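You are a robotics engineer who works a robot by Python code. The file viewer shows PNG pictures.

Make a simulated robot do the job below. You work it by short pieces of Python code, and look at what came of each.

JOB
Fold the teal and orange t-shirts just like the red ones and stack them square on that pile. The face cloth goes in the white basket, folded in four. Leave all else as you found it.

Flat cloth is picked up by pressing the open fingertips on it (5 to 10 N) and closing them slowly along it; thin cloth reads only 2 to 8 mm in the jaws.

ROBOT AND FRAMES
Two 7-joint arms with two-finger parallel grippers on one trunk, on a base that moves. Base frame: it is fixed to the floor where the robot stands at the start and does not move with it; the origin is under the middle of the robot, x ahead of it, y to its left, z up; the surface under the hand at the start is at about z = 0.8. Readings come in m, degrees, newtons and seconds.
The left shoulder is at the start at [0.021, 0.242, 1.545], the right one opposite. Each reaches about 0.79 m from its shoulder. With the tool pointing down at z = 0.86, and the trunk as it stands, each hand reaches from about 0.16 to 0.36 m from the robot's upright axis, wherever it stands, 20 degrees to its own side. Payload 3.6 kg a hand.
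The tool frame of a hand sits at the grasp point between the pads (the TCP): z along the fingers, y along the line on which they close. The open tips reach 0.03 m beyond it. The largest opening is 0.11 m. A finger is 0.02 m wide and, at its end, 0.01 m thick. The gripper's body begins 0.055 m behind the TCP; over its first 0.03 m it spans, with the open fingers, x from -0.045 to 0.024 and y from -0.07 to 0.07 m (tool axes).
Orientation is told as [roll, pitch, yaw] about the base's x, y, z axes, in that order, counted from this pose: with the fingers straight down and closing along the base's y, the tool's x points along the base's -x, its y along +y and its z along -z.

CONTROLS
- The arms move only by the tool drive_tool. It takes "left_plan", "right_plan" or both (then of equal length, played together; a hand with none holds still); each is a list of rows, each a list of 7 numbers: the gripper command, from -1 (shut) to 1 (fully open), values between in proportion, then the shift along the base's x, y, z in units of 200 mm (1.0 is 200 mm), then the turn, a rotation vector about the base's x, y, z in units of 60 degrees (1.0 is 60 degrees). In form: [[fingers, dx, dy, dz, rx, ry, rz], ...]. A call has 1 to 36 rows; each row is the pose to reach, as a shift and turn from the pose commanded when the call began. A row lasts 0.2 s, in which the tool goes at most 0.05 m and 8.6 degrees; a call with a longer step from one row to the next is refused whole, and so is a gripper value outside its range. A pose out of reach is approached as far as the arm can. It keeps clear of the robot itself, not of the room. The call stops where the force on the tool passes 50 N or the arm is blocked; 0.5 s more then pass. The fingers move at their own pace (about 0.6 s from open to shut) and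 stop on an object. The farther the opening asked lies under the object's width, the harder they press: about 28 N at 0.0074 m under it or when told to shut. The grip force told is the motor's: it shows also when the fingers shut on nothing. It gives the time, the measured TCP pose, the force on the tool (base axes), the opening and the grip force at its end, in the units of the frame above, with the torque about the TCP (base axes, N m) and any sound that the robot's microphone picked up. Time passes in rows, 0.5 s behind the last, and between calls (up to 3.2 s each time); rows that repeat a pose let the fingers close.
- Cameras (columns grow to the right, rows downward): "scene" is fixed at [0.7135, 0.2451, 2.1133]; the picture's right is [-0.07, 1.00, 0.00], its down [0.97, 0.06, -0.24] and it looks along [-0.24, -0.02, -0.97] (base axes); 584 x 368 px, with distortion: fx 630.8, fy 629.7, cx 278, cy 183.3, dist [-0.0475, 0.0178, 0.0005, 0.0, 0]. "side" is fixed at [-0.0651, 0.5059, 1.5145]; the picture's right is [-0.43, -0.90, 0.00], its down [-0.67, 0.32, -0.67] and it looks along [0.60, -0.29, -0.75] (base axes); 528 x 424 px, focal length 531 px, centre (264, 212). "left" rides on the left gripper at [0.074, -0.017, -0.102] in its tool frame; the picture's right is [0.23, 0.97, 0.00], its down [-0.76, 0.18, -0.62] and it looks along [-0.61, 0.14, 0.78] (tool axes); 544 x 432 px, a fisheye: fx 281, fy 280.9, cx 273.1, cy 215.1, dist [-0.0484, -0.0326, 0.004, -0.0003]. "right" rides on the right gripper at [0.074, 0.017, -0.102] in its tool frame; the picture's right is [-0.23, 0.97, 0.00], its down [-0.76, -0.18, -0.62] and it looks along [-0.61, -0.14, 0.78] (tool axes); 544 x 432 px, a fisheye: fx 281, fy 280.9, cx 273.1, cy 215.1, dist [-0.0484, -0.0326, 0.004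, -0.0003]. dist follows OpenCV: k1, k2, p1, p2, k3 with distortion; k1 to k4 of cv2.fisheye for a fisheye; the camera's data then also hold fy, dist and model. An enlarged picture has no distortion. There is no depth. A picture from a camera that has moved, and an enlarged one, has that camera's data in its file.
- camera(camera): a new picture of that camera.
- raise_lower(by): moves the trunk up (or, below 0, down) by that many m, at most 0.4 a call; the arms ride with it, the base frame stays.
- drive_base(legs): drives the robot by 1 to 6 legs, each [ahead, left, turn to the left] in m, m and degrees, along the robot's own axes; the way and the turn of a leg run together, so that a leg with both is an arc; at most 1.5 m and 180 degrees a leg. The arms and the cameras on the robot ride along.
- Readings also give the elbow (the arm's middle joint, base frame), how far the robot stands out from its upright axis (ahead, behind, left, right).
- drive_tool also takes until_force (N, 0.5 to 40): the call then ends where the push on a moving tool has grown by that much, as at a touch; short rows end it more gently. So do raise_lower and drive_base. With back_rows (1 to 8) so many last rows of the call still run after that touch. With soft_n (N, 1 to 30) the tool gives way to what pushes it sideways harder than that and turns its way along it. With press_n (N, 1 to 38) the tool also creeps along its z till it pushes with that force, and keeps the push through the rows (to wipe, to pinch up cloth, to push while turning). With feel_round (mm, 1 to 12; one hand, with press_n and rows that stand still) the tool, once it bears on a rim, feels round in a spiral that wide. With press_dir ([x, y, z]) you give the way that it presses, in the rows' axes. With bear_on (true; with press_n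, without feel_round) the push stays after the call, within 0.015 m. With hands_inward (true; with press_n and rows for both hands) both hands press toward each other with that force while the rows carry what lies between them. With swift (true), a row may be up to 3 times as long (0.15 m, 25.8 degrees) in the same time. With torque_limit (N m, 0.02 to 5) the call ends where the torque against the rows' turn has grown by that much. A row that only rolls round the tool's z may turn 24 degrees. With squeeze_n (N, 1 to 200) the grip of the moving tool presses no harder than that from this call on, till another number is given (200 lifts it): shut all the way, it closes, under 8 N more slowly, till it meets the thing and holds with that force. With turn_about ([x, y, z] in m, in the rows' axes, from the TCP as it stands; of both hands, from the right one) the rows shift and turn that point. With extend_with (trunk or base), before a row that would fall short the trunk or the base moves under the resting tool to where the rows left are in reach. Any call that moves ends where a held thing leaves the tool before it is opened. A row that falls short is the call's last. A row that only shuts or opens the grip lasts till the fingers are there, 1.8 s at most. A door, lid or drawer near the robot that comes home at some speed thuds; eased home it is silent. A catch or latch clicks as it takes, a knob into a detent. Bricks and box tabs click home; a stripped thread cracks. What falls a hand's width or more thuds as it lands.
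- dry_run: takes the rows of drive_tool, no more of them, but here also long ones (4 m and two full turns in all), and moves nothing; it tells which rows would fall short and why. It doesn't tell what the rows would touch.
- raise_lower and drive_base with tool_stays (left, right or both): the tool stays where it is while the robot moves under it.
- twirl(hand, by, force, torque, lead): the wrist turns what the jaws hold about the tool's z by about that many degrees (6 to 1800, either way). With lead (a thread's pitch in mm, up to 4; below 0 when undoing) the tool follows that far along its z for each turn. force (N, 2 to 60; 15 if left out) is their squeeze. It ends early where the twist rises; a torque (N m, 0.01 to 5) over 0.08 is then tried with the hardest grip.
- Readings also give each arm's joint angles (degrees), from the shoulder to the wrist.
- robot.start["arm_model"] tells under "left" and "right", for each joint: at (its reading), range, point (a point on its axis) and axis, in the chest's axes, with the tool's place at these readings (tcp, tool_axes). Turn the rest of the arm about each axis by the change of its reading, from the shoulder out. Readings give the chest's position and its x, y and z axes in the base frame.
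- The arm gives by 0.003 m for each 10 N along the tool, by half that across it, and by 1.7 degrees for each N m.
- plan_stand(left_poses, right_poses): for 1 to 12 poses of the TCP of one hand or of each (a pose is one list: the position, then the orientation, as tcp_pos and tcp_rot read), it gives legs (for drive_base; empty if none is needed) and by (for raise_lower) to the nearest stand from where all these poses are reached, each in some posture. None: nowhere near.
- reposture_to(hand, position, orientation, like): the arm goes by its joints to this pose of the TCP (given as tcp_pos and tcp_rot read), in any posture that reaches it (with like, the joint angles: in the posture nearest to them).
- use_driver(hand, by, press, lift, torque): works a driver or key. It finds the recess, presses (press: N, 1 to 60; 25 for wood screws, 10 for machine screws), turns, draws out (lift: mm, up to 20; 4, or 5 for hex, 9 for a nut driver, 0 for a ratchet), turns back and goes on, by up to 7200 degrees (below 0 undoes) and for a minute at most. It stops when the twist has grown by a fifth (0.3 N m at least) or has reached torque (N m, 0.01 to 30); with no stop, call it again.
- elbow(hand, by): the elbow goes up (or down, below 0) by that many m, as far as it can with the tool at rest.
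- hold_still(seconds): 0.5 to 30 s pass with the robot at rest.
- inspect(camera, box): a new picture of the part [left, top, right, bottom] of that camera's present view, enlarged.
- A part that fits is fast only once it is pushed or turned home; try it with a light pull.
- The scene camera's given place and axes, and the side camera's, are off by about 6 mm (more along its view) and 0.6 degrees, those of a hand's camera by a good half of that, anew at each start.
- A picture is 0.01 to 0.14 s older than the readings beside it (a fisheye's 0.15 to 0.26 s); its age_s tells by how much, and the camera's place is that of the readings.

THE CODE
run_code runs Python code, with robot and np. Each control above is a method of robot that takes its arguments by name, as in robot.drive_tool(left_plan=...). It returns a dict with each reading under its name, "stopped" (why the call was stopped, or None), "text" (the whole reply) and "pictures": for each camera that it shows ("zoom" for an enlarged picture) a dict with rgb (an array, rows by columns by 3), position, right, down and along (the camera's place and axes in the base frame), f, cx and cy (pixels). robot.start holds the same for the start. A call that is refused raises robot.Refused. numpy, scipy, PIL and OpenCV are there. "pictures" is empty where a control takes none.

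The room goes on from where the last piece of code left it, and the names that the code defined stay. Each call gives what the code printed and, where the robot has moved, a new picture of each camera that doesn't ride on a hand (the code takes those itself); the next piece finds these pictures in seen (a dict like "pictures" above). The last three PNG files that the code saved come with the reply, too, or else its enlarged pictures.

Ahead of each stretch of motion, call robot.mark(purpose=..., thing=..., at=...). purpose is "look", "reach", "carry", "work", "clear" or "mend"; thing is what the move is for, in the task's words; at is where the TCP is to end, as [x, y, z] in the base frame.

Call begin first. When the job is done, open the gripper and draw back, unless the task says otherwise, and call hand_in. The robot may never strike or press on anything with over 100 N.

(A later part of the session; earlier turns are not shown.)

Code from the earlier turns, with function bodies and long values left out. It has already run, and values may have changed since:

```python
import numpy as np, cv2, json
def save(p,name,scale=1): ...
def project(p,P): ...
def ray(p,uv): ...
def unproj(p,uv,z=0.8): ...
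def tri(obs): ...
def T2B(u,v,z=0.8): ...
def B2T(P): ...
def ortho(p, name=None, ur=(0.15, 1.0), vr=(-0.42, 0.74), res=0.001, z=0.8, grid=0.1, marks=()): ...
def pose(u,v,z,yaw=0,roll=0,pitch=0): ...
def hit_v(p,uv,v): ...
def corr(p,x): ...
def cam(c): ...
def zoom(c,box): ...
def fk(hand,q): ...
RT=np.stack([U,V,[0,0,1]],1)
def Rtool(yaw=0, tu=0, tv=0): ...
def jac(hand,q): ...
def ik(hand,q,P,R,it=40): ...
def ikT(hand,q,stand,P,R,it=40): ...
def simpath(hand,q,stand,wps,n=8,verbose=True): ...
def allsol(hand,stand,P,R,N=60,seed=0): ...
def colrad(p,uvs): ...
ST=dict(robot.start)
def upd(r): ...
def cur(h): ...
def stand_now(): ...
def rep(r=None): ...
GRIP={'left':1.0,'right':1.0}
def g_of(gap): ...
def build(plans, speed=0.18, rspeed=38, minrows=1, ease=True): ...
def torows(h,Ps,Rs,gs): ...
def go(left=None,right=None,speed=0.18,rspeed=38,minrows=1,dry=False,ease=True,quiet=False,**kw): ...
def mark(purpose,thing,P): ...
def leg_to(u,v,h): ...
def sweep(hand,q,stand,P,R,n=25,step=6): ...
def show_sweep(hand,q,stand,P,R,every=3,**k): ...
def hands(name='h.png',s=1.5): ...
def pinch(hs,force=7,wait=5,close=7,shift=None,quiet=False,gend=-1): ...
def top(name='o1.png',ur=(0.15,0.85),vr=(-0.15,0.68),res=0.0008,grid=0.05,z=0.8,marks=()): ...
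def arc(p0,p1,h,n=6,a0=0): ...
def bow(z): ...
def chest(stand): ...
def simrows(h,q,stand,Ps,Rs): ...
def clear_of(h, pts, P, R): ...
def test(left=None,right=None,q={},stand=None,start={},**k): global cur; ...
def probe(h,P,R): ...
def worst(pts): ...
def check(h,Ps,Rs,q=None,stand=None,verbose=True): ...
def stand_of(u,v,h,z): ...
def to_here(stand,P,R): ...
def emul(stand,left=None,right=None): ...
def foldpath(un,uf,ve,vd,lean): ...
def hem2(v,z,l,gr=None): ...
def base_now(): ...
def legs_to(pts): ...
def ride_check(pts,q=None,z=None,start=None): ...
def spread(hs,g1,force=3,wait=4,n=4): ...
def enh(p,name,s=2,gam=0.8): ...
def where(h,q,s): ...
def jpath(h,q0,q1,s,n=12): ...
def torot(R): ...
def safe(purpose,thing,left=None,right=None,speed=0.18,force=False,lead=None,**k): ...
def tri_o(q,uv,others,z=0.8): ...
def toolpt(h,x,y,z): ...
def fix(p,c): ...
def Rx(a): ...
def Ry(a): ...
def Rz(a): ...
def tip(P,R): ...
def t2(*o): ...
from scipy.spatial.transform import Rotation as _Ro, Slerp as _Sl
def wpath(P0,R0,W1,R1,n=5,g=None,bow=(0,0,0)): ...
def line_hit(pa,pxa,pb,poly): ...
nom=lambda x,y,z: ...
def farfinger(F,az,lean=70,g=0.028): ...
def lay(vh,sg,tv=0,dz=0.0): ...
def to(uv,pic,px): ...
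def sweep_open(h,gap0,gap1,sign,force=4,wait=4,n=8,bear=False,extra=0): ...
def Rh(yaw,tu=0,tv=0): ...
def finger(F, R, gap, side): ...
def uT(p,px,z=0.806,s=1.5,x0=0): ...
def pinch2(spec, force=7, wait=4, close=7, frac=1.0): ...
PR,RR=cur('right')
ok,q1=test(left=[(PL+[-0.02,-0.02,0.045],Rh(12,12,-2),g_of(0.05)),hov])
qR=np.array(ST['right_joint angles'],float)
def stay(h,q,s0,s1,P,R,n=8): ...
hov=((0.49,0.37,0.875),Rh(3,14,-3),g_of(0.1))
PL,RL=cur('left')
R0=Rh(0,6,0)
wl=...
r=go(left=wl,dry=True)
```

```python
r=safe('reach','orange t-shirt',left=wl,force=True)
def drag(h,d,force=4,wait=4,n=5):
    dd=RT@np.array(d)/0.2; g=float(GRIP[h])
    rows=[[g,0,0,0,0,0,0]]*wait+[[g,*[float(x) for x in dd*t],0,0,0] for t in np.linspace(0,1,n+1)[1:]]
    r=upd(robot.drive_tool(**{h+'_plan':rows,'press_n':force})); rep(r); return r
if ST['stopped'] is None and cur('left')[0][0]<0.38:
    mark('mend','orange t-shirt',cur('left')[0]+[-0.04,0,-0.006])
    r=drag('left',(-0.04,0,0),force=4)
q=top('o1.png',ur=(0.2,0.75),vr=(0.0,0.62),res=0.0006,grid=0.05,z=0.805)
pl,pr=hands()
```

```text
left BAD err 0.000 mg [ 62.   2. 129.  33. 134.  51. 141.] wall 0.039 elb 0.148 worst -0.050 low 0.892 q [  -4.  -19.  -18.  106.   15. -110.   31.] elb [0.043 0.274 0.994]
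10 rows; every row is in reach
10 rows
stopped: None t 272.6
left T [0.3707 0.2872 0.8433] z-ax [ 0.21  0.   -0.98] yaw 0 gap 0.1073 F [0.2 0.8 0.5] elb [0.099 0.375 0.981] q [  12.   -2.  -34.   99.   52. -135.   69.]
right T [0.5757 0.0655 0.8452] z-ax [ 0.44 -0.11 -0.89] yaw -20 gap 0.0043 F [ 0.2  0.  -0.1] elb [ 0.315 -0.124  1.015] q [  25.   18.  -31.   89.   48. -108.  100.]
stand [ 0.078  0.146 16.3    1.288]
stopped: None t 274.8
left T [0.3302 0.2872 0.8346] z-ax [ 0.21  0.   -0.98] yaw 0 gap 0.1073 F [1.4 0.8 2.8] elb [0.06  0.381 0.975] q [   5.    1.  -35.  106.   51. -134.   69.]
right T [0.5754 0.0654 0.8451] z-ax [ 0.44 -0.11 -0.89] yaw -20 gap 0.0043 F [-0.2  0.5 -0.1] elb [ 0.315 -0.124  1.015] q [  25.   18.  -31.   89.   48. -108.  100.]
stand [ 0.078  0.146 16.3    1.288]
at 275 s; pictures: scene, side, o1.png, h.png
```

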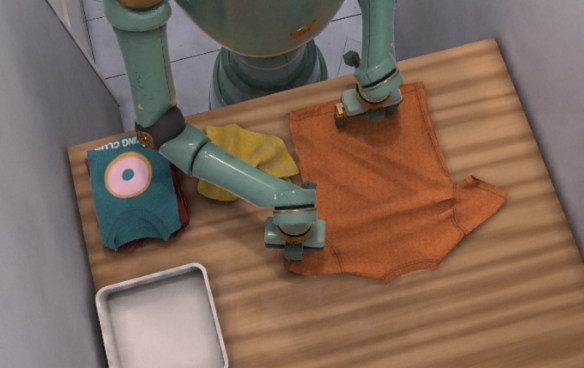

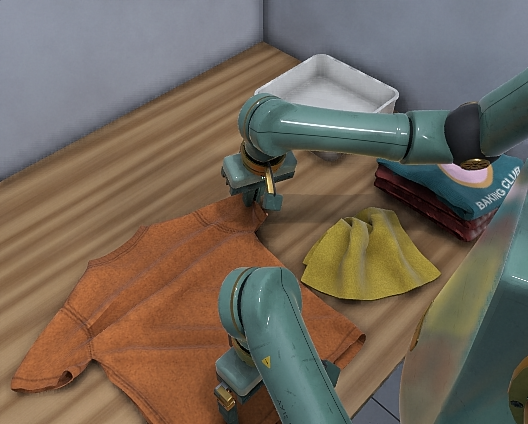

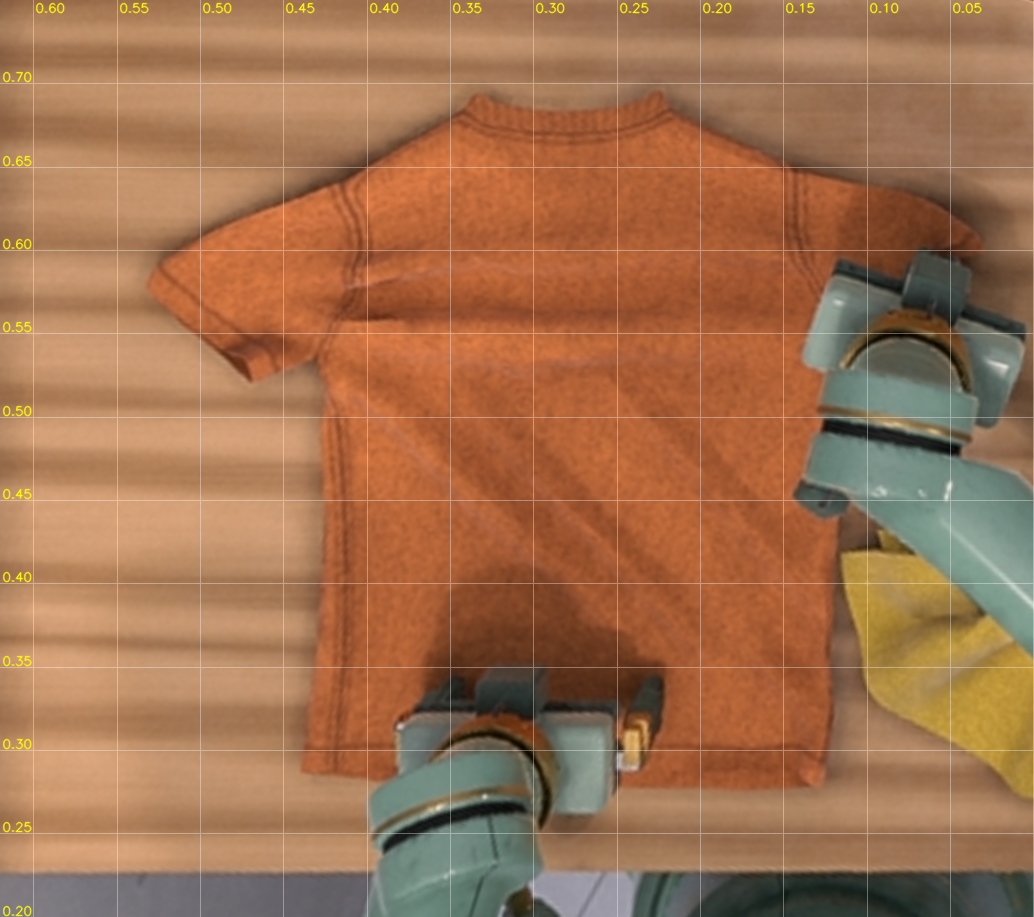

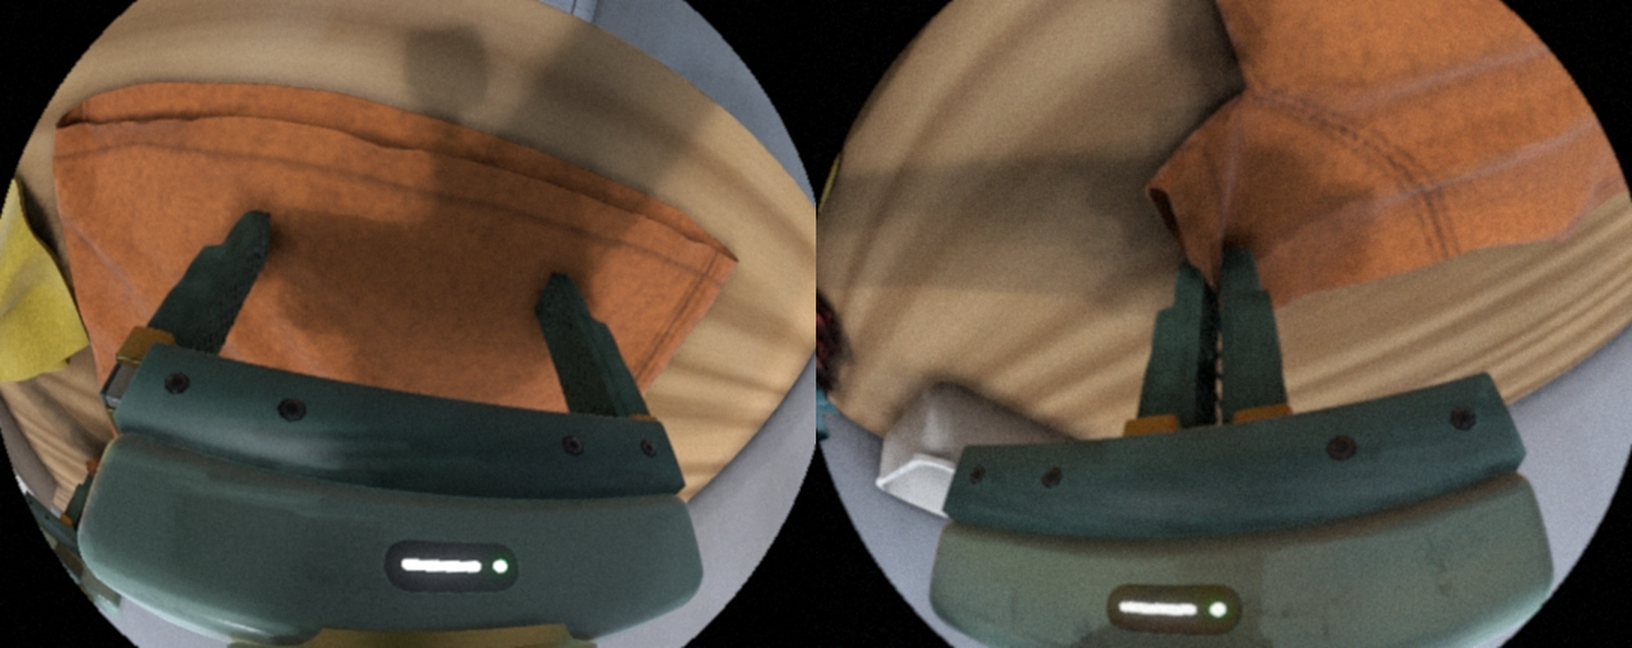

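```python
import types,builtins
R0=np.diag([-1.,1.,-1.])
used=set()
def names(c):
    import dis
    s_={i.argval for i in dis.get_instructions(c) if i.opname=='LOAD_GLOBAL'}
    for k in c.co_consts:
        if isinstance(k,types.CodeType): s_|=names(k)
    return s_
for n_,f_ in list(globals().items()):
    if isinstance(f_,types.FunctionType) and f_.__code__.co_filename.startswith('code'): used|=names(f_.__code__)
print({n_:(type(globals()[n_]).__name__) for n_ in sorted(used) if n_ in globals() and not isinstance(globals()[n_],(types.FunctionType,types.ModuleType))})
for h in ('left','right'):
    print(np.round(cur(h)[1][:,2],3), np.round(where(h,np.array(ST[h+'_joint angles']),stand_now())[1][:,2],3))
```

```text
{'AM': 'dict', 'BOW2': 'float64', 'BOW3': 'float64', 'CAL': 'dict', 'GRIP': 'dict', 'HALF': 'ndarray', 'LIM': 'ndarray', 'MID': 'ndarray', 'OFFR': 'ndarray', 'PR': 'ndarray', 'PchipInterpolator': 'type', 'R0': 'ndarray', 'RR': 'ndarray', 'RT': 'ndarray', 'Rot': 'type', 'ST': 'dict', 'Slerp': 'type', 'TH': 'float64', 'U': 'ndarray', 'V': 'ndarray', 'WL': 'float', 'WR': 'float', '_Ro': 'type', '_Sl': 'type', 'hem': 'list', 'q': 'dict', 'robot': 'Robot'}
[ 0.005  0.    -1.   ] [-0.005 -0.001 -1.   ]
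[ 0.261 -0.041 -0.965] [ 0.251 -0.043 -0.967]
at 275 s; pictures: none, as the robot has not moved
```

```python
for px in ((57,126),(53,160),(60,230),(80,320),(737,260),(700,315),(650,385),(200,83),(400,103)): print(px,uT(pl,px,0.805))
PL,RL=cur('left')
RLp=Rh(0,2,3); gp=0.033
Pp=finger((0.305,0.121,0.812),RLp,gp,-1)
wl=[(PL+[0,-0.01,0.025],RL,g_of(0.09)),(Pp+[0.004,0.03,0.035],RLp,g_of(gp)),(Pp+[0,0,0.012],RLp,g_of(gp)),(Pp,RLp,None)]
ok,qq=test(left=wl); r=go(left=wl,dry=True)
```

```text
(57, 126) [0.288  0.1207 0.805 ]
(53, 160) [0.305  0.1177 0.805 ]
(60, 230) [0.3422 0.1192 0.805 ]
(80, 320) [0.3982 0.1197 0.805 ]
(737, 260) [0.2855 0.4356 0.805 ]
(700, 315) [0.3207 0.4311 0.805 ]
(650, 385) [0.3703 0.4299 0.805 ]
(200, 83) [0.2759 0.2031 0.805 ]
(400, 103) [0.2757 0.2712 0.805 ]
left OK err 0.000 mg [ 67.   9.  93.  35. 112.  18.  87.] wall 0.212 elb 0.207 worst 0.024 low 0.893 q [   5.  -12.  -54.   95.   38. -133.   85.] elb [0.071 0.305 0.986]
6 rows; every row is in reach
at 275 s; pictures: scene, side
```

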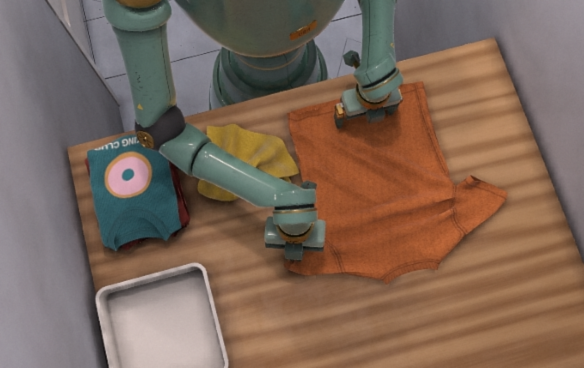

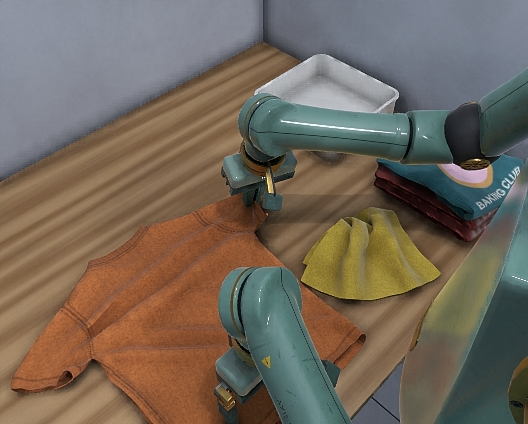

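```python
Pp=finger((0.303,0.117,0.812),RLp,gp,-1)
wl=[(PL+[0,-0.01,0.025],RL,g_of(0.09)),(Pp+[0.004,0.03,0.035],RLp,g_of(gp)),(Pp+[0,0,0.012],RLp,g_of(gp)),(Pp,RLp,None)]
r=safe('reach','orange t-shirt',left=wl,speed=0.14)
pl,pr=hands()
```

```text
left OK err 0.000 mg [ 67.   9.  92.  35. 112.  18.  86.] wall 0.210 elb 0.205 worst 0.024 low 0.893 q [   5.  -12.  -55.   95.   38. -133.   85.] elb [0.07  0.303 0.987]
7 rows; every row is in reach
7 rows
stopped: None t 277.6
left T [0.3017 0.1369 0.8423] z-ax [ 0.03  0.05 -1.  ] yaw -1 gap 0.0331 F [0.3 0.8 0.5] elb [0.18  0.391 1.011] q [  31.   -1.  -82.   95.   69. -127.  113.]
right T [0.5757 0.0657 0.8452] z-ax [ 0.26 -0.04 -0.96] yaw -20 gap 0.0043 F [0.1 0.2 0.1] elb [ 0.315 -0.124  1.015] q [  25.   18.  -31.   89.   48. -108.  100.]
stand [ 0.079  0.147 16.3    1.287]
at 278 s; pictures: scene, side, h.png
```

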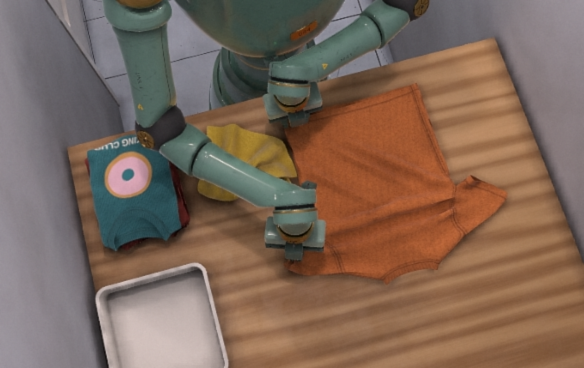

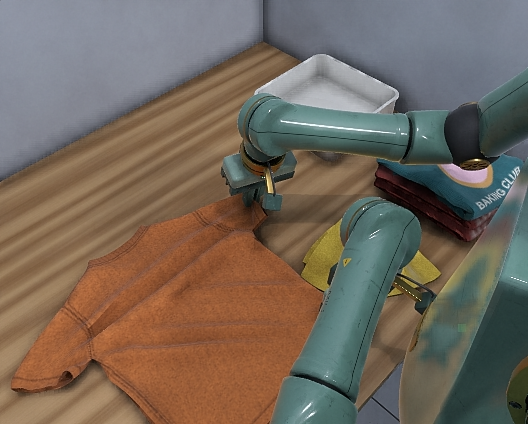

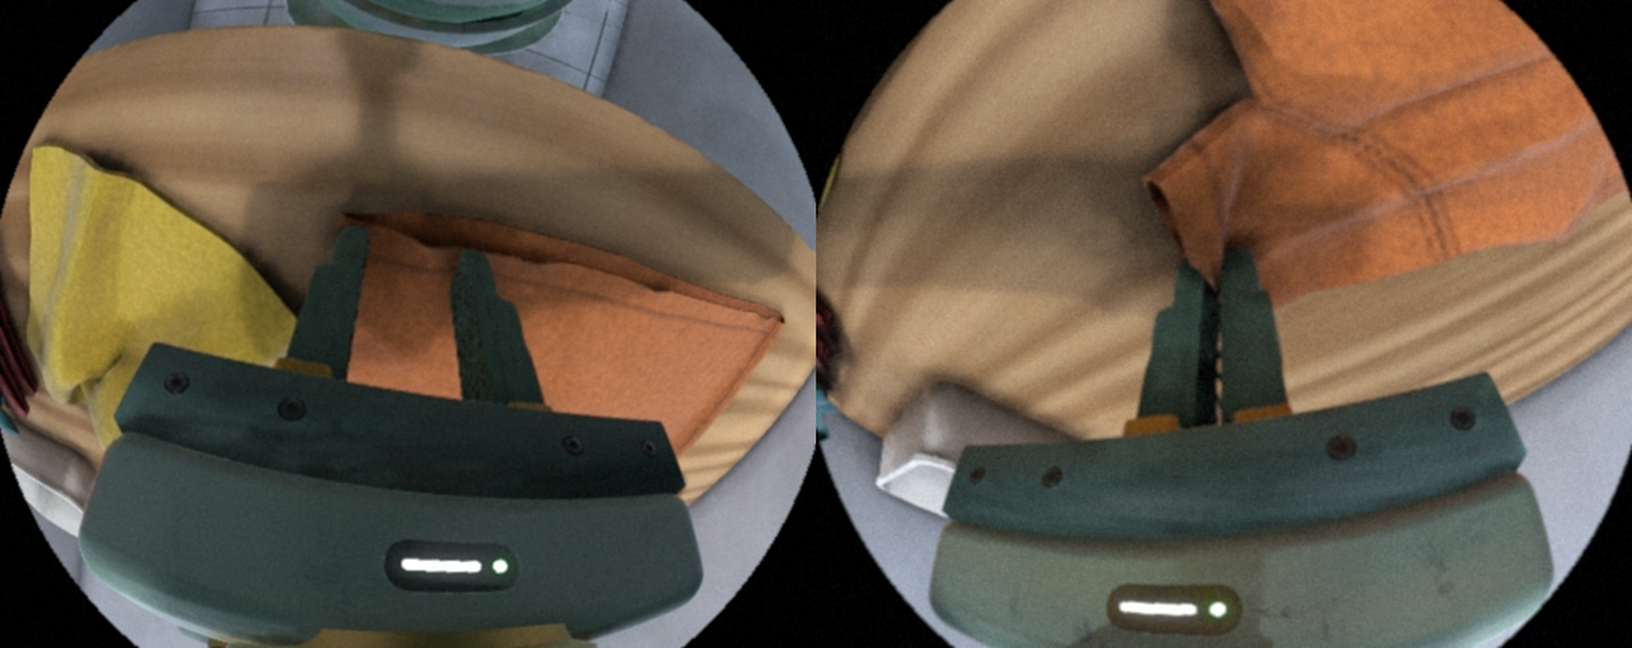

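```python
for px in ((342,214),(360,225),(783,320),(470,252),(450,212)): print(px,uT(pl,px,0.805))
PL,RL=cur('left'); print('fingers',np.round(PL+RL@[0,-0.0215,0.03],3),np.round(PL+RL@[0,0.0215,0.03],3))
q=top('o1.png',ur=(0.2,0.75),vr=(0.0,0.62),res=0.0006,grid=0.05,z=0.805)
zl=zoom('left',[170,90,370,260]); enh(zl,'a.png',2)
```

```text
(342, 214) [0.2925 0.1118 0.805 ]
(360, 225) [0.2958 0.1189 0.805 ]
(783, 320) [0.2864 0.4138 0.805 ]
(470, 252) [0.2991 0.1616 0.805 ]
(450, 212) [0.2843 0.1495 0.805 ]
fingers [0.302 0.117 0.811] [0.303 0.16  0.814]
at 278 s; pictures: o1.png, a.png
```

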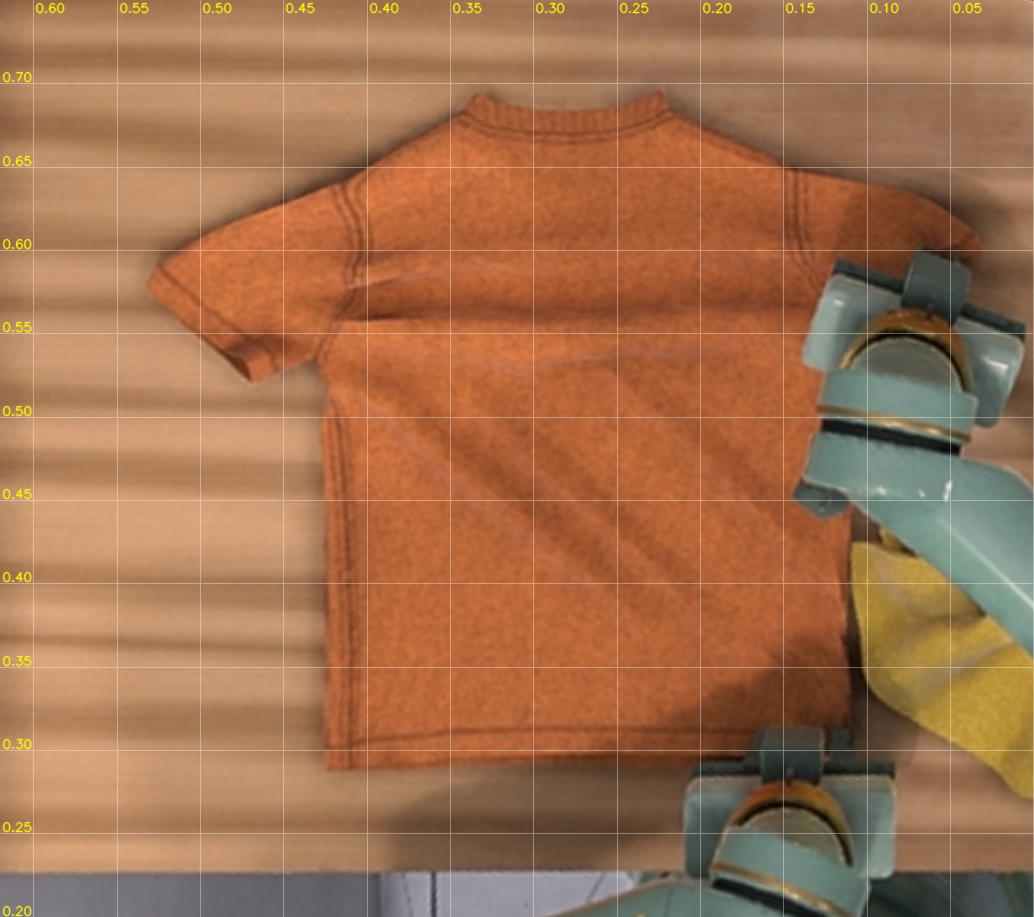

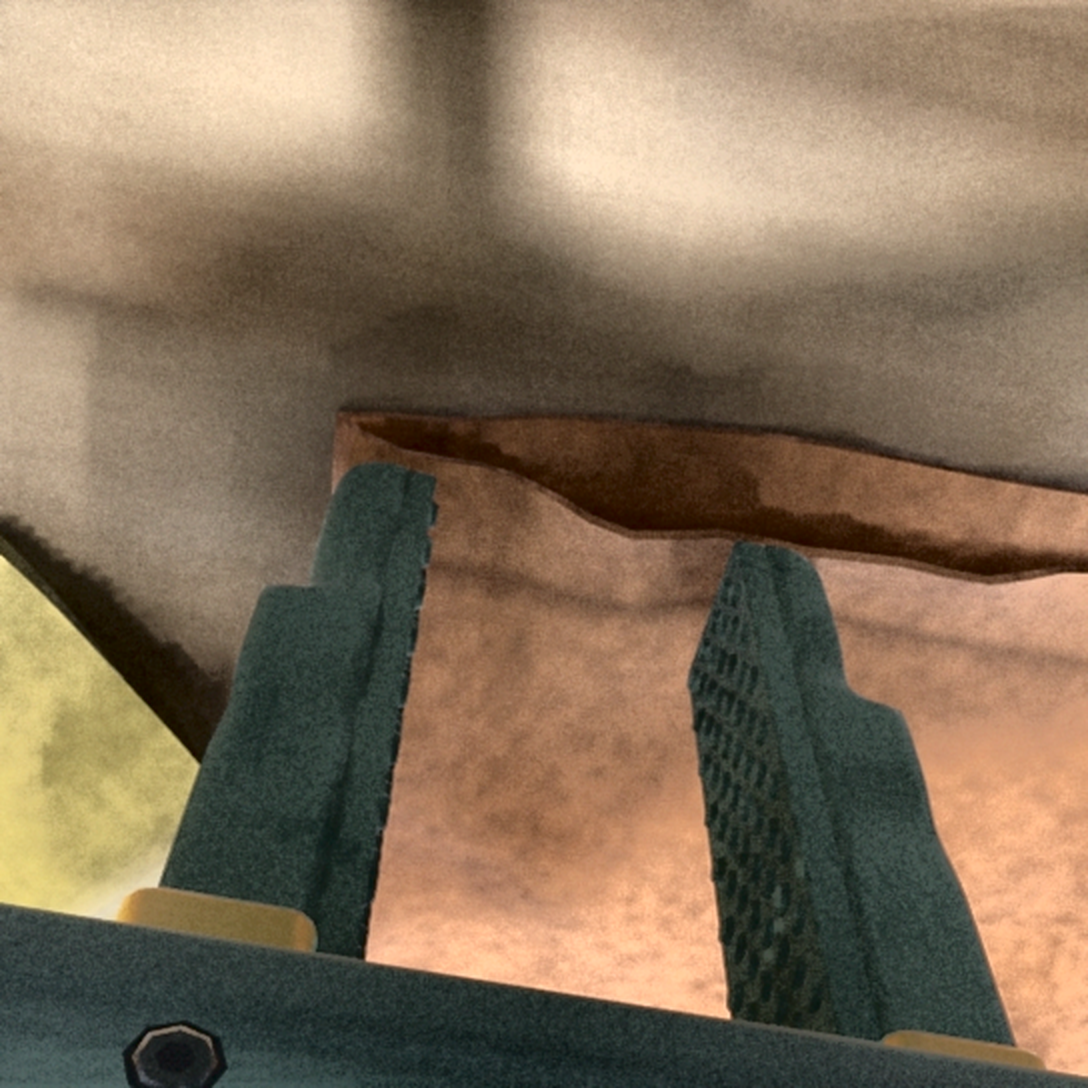

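```python
Pp=finger((0.318,0.1095,0.812),RLp,gp,-1)
r=safe('reach','orange t-shirt',left=[(Pp+[-0.004,0.002,0.006],RLp,None),(Pp,RLp,None)],speed=0.06)
mark('work','orange t-shirt',Pp)
r=pinch2({'left':+1},force=7,wait=5,close=5)
pl,pr=hands()
```

```text
left OK err 0.000 mg [99. 20. 66. 50. 94. 36. 59.] wall 0.190 elb 0.185 worst 0.164 low 0.893 q [  33.   -3.  -81.   91.   69. -125.  111.] elb [0.188 0.381 1.016]
2 rows; every row is in reach
2 rows
stopped: None t 278.4
left T [0.3174 0.1299 0.8427] z-ax [ 0.03  0.05 -1.  ] yaw 0 gap 0.0331 F [0.2 1.  0.5] elb [0.188 0.381 1.016] q [  33.   -3.  -81.   91.   69. -125.  112.]
right T [0.5757 0.0654 0.8451] z-ax [ 0.26 -0.04 -0.96] yaw -20 gap 0.0043 F [-0.1  0.3 -0.1] elb [ 0.315 -0.124  1.015] q [  25.   18.  -31.   89.   48. -108.  100.]
stand [ 0.079  0.146 16.3    1.287]
stopped: None t 281.0
left T [0.3173 0.1425 0.8341] z-ax [ 0.04  0.05 -1.  ] yaw 0 gap 0.0029 F [-0.3 -0.8  6.3] elb [0.184 0.394 1.014] q [  32.   -1.  -80.   92.   67. -122.  109.]
right T [0.5755 0.0652 0.8452] z-ax [ 0.26 -0.04 -0.96] yaw -20 gap 0.0043 F [ 0.2  0.2 -0.1] elb [ 0.315 -0.124  1.015] q [  25.   18.  -31.   89.   48. -108.  100.]
stand [ 0.078  0.146 16.3    1.288]
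{'left': 28.1}
at 281 s; pictures: scene, side, h.png
```

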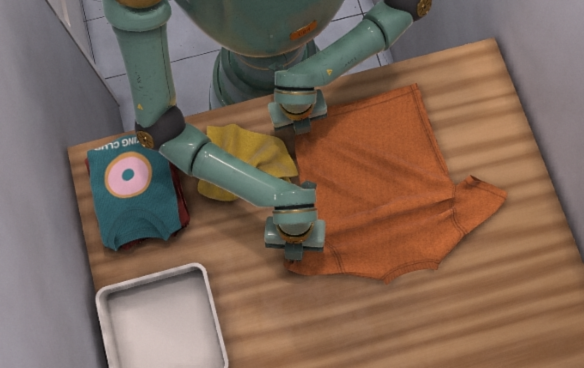

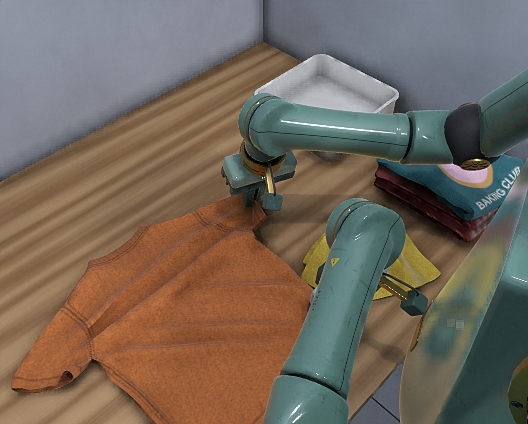

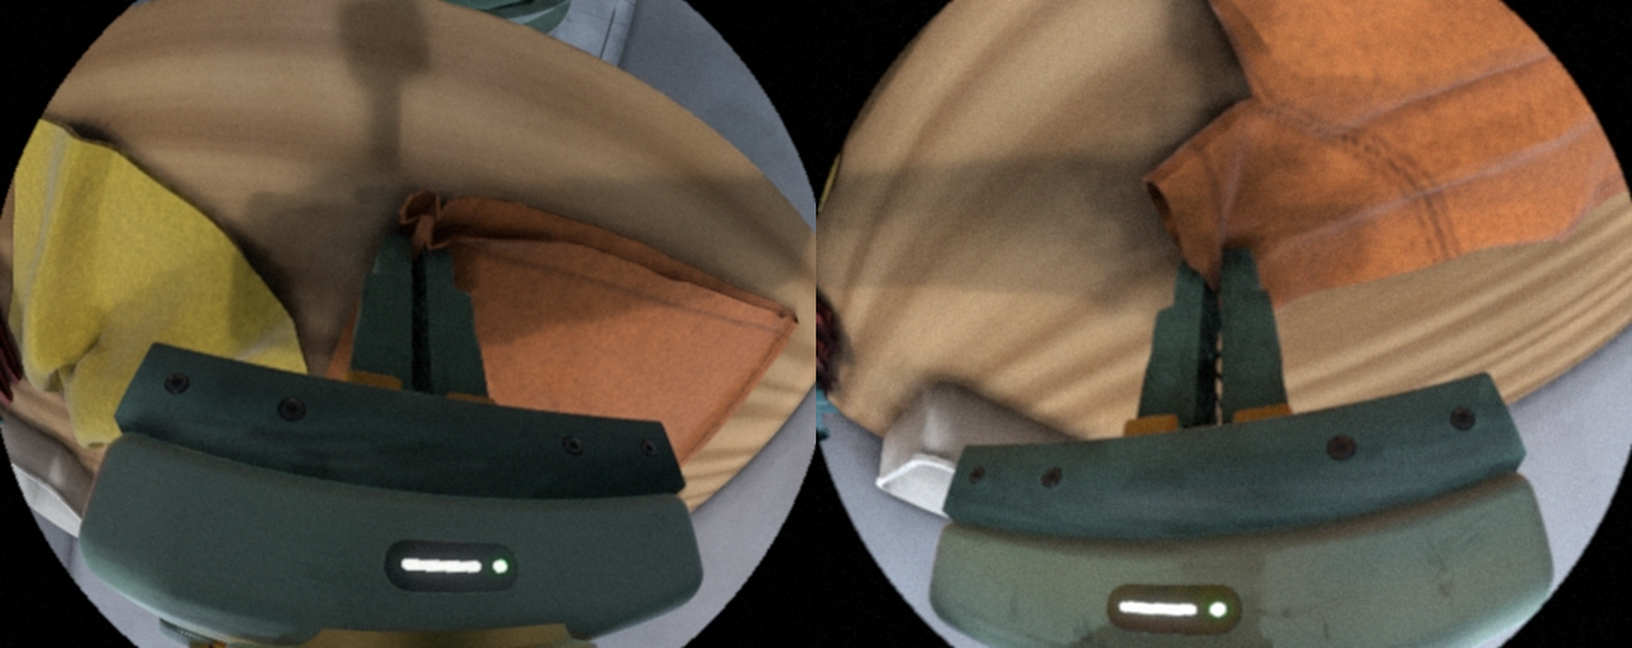

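```python
PL,RL=cur('left')
wl=[(PL+[-0.004,0,0.006],RL,None),(PL+[-0.024,0.004,0.007],RL,None)]
r=safe('work','orange t-shirt',left=wl,speed=0.05)
q=top('o1.png',ur=(0.2,0.75),vr=(0.0,0.62),res=0.0006,grid=0.05,z=0.805)
```

```text
left OK err 0.000 mg [97. 22. 66. 46. 96. 37. 58.] wall 0.173 elb 0.168 worst 0.147 low 0.891 q [  31.    1.  -81.   98.   68. -127.  114.] elb [0.171 0.402 1.007]
3 rows; every row is in reach
3 rows
stopped: None t 282.1
left T [0.2934 0.1485 0.8388] z-ax [ 0.04  0.05 -1.  ] yaw 1 gap 0.0028 F [0.9 0.7 0. ] elb [0.171 0.404 1.007] q [  30.    2.  -82.   98.   68. -126.  114.]
right T [0.5755 0.0654 0.8452] z-ax [ 0.26 -0.04 -0.96] yaw -20 gap 0.0042 F [-0.6  0.4  0.1] elb [ 0.315 -0.124  1.015] q [  25.   18.  -31.   89.   48. -108.  100.]
stand [ 0.078  0.146 16.3    1.287]
at 282 s; pictures: scene, side, o1.png
```

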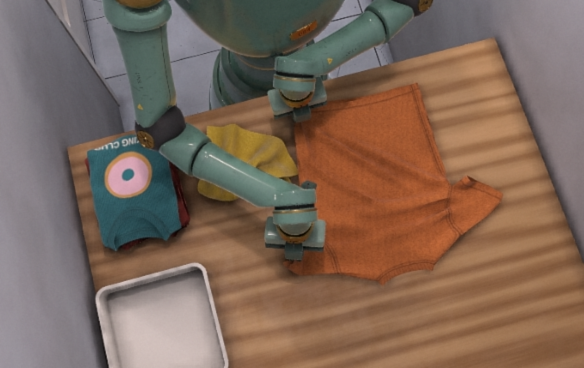

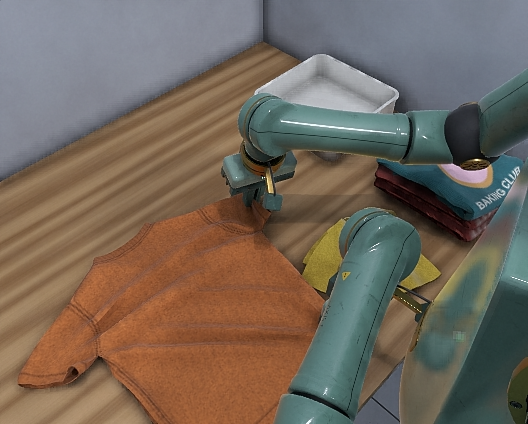

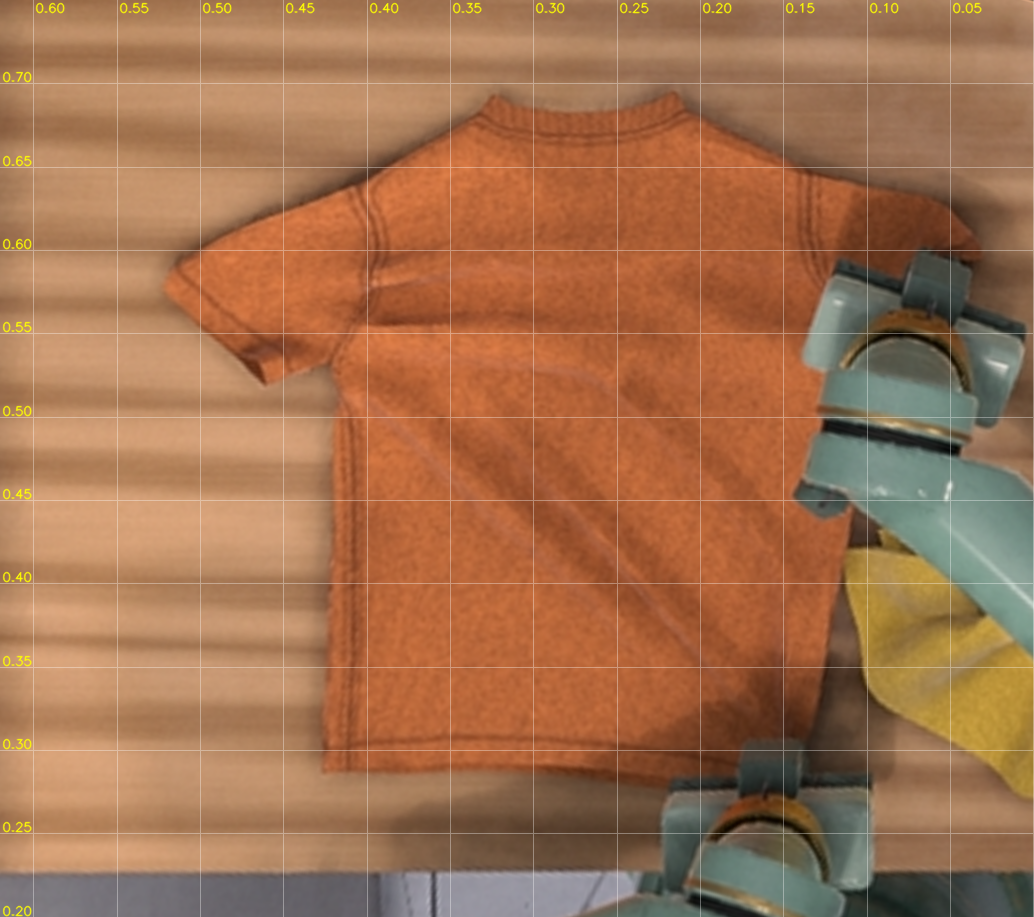

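```python
PL,RL=cur('left'); PR,RR=cur('right')
def fold_path(P0,R0_,P1,R1_,h,n=6):
    sl=_Sl([0,1],_Ro.from_matrix([R0_,R1_])); out=[]
    for th in np.linspace(0,np.pi,n+1)[1:]:
        t=(1-np.cos(th))/2
        out.append((np.array(P0)*(1-t)+np.array(P1)*t+[0,0,h*np.sin(th)],sl(th/np.pi).as_matrix(),None))
    return out
RRe=Rtool(26,20,8); RLe=Rh(0,2,-2)
wr=fold_path(PR,RR,(0.549,0.291,0.845),RRe,0.08)
wl=fold_path(PL,RL,(0.295,0.2125,0.843),RLe,0.026)
for a,b in zip(wl,wr): print(np.round(a[0],3),np.round(b[0],3))
ok,qq=test(left=wl,right=wr); r=go(left=wl,right=wr,dry=True,speed=0.12)
```

```text
[0.294 0.153 0.852] [0.574 0.081 0.885]
[0.294 0.164 0.862] [0.569 0.122 0.914]
[0.294 0.18  0.867] [0.562 0.178 0.925]
[0.295 0.196 0.864] [0.556 0.235 0.914]
[0.295 0.208 0.856] [0.551 0.276 0.885]
[0.295 0.212 0.843] [0.549 0.291 0.845]
left OK err 0.000 mg [96. 25. 66. 34. 90. 33. 56.] wall 0.104 elb 0.099 worst 0.070 low 0.895 q [  30.   14.  -76.  109.   68. -120.  104.] elb [0.148 0.471 1.009]
right OK err 0.000 mg [ 92.  22.  89.  47. 109.  42.  73.] wall 0.171 elb 0.166 worst 0.109 low 0.885 q [ 44.  -1. -58.  64.  41. -88.  69.] elb [0.356 0.008 1.053]
13 rows; every row is in reach
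at 282 s; pictures: scene, side
```

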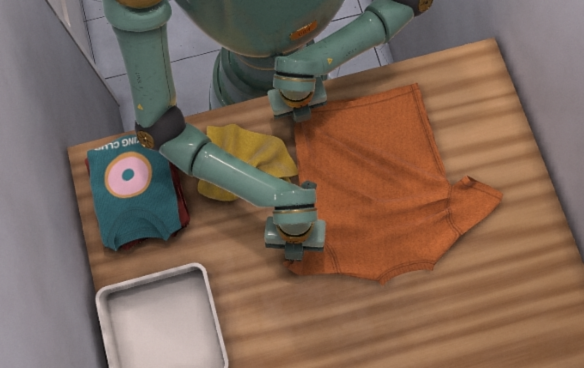

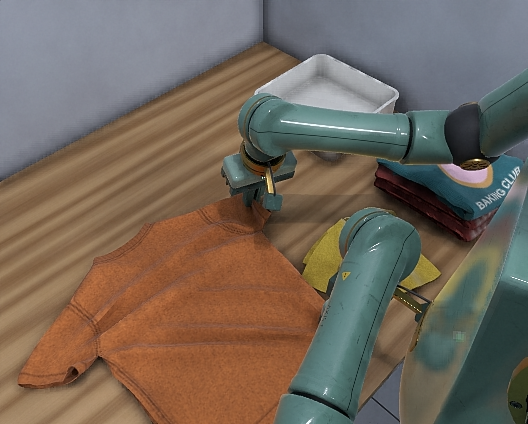

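```python
r=safe('work','orange t-shirt',left=wl,right=wr,speed=0.12,lead='right')
q=top('o1.png',ur=(0.2,0.75),vr=(0.0,0.62),res=0.0006,grid=0.05,z=0.805)
pl,pr=hands()
```

```text
left OK err 0.000 mg [96. 25. 66. 34. 90. 32. 56.] wall 0.104 elb 0.099 worst 0.070 low 0.894 q [  30.   14.  -76.  109.   68. -120.  104.] elb [0.148 0.471 1.009]
right OK err 0.000 mg [ 92.  22.  89.  47. 109.  42.  73.] wall 0.170 elb 0.165 worst 0.110 low 0.885 q [ 44.  -1. -58.  64.  41. -88.  69.] elb [0.356 0.008 1.053]
13 rows; every row is in reach
13 rows
stopped: None t 285.3
left T [0.2952 0.2123 0.8429] z-ax [ 0.04 -0.03 -1.  ] yaw -0 gap 0.0029 F [0.5 1.  2. ] elb [0.15  0.471 1.01 ] q [  30.   14.  -76.  109.   68. -120.  105.]
right T [0.5497 0.2912 0.8451] z-ax [ 0.34  0.14 -0.93] yaw 26 gap 0.0042 F [0.3 0.1 0.5] elb [0.353 0.009 1.053] q [ 42.  -2. -56.  64.  41. -88.  68.]
stand [ 0.078  0.147 16.3    1.288]
at 285 s; pictures: scene, side, o1.png, h.png
```

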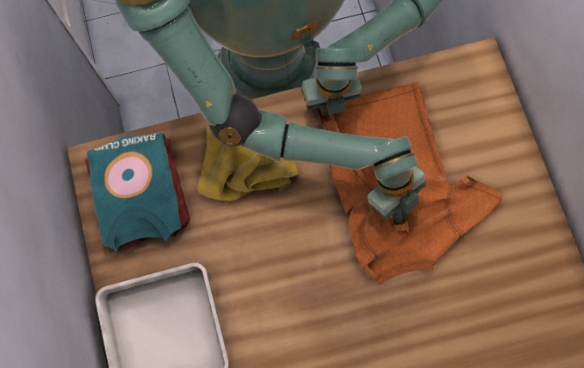

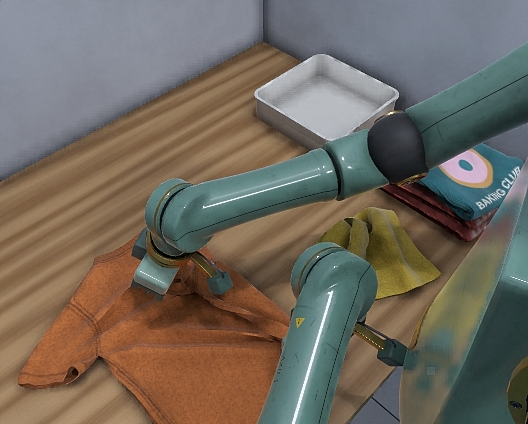

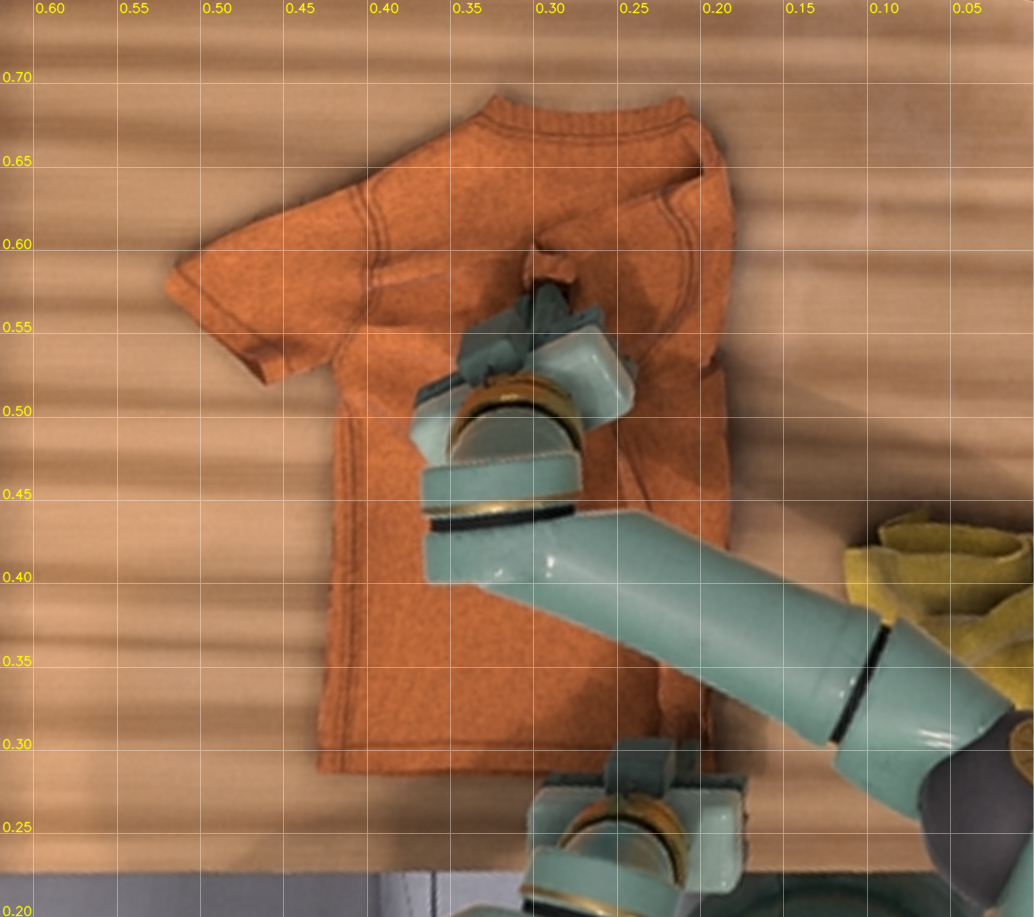

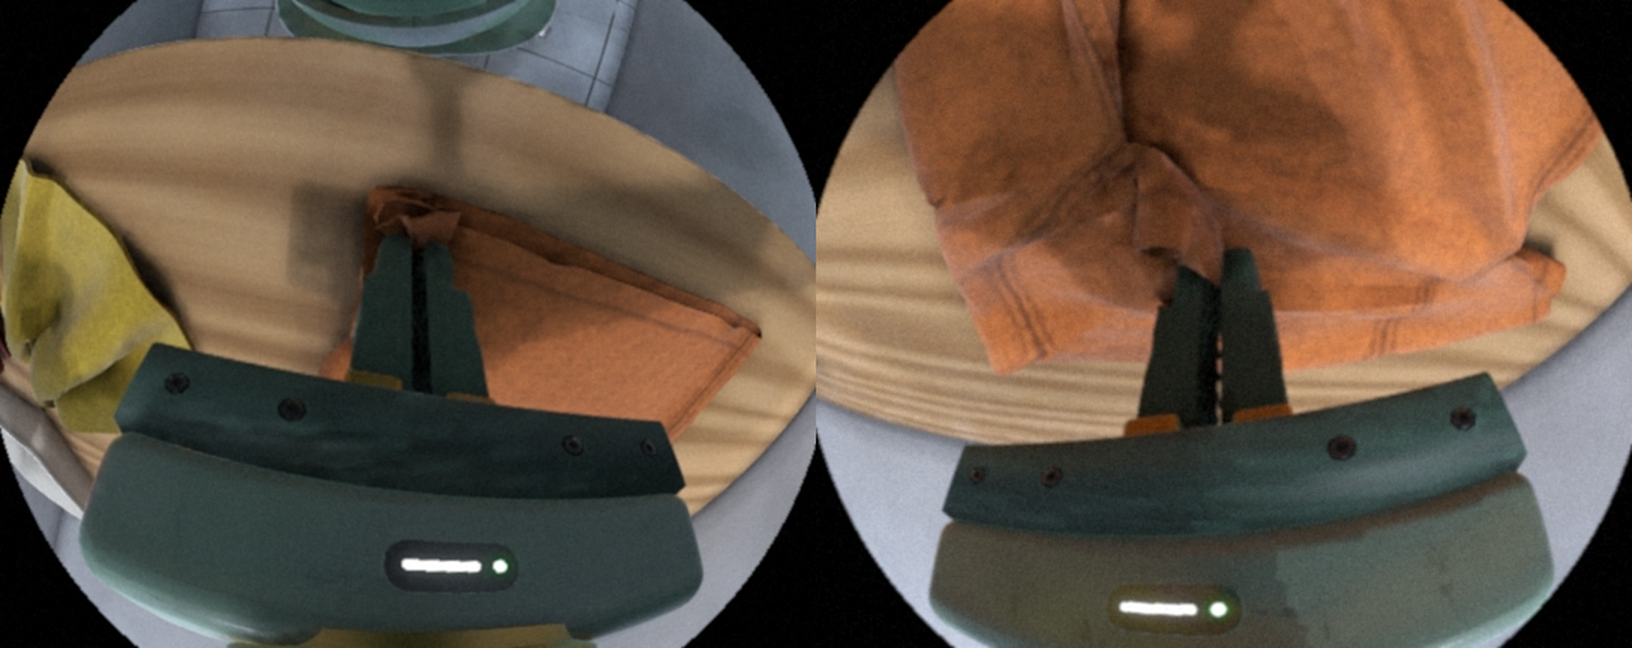

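```python
PL,RL=cur('left'); PR,RR=cur('right')
g3=g_of(0.028); yR=np.array([-0.36,0.93,0])
RRf=Rtool(22,22,12)
wl=[(PL+[0,0.011,0.004],RL,g3),(PL+[0,0.04,0.003],Rh(0,2,1),None),(PL+[0,0.068,0.003],Rh(0,2,2),None),(PL+[0.012,0.085,0.035],Rh(0,3,2),None)]
wr=[(PR+0.011*yR+[0,0,0.003],RR,g3),(PR+0.04*yR+[0,0,0.002],RRf,None),(PR+0.072*yR+[0,0,0.002],RRf,None),(PR+0.078*yR+[0,0,0.035],RRf,None)]
r=safe('clear','orange t-shirt',left=wl,right=wr,speed=0.07,lead='right')
q=top('o1.png',ur=(0.2,0.75),vr=(0.0,0.62),res=0.0006,grid=0.05,z=0.805)
pl,pr=hands()
```

```text
left OK err 0.000 mg [96. 38. 71. 26. 86. 38. 67.] wall 0.041 elb 0.036 worst 0.004 low 0.898 q [  34.   26.  -72.  118.   78. -126.  105.] elb [0.144 0.534 1.036]
right OK err 0.000 mg [109.  12.  88.  52. 124.  76.  96.] wall 0.213 elb 0.305 worst 0.294 low 0.883 q [ 45. -11. -56.  60.  36. -88.  76.] elb [0.34  0.058 1.066]
8 rows; every row is in reach
8 rows
stopped: None t 287.5
left T [0.3075 0.2978 0.8779] z-ax [ 0.05  0.03 -1.  ] yaw -0 gap 0.028 F [0.  0.7 0.1] elb [0.146 0.535 1.038] q [  34.   26.  -72.  118.   78. -126.  105.]
right T [0.5217 0.3631 0.8803] z-ax [ 0.38  0.21 -0.9 ] yaw 22 gap 0.0285 F [-0.2  0.2 -0.2] elb [0.34  0.057 1.066] q [ 44. -11. -57.  61.  36. -87.  76.]
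stand [ 0.078  0.147 16.3    1.288]
at 288 s; pictures: scene, side, o1.png, h.png
```

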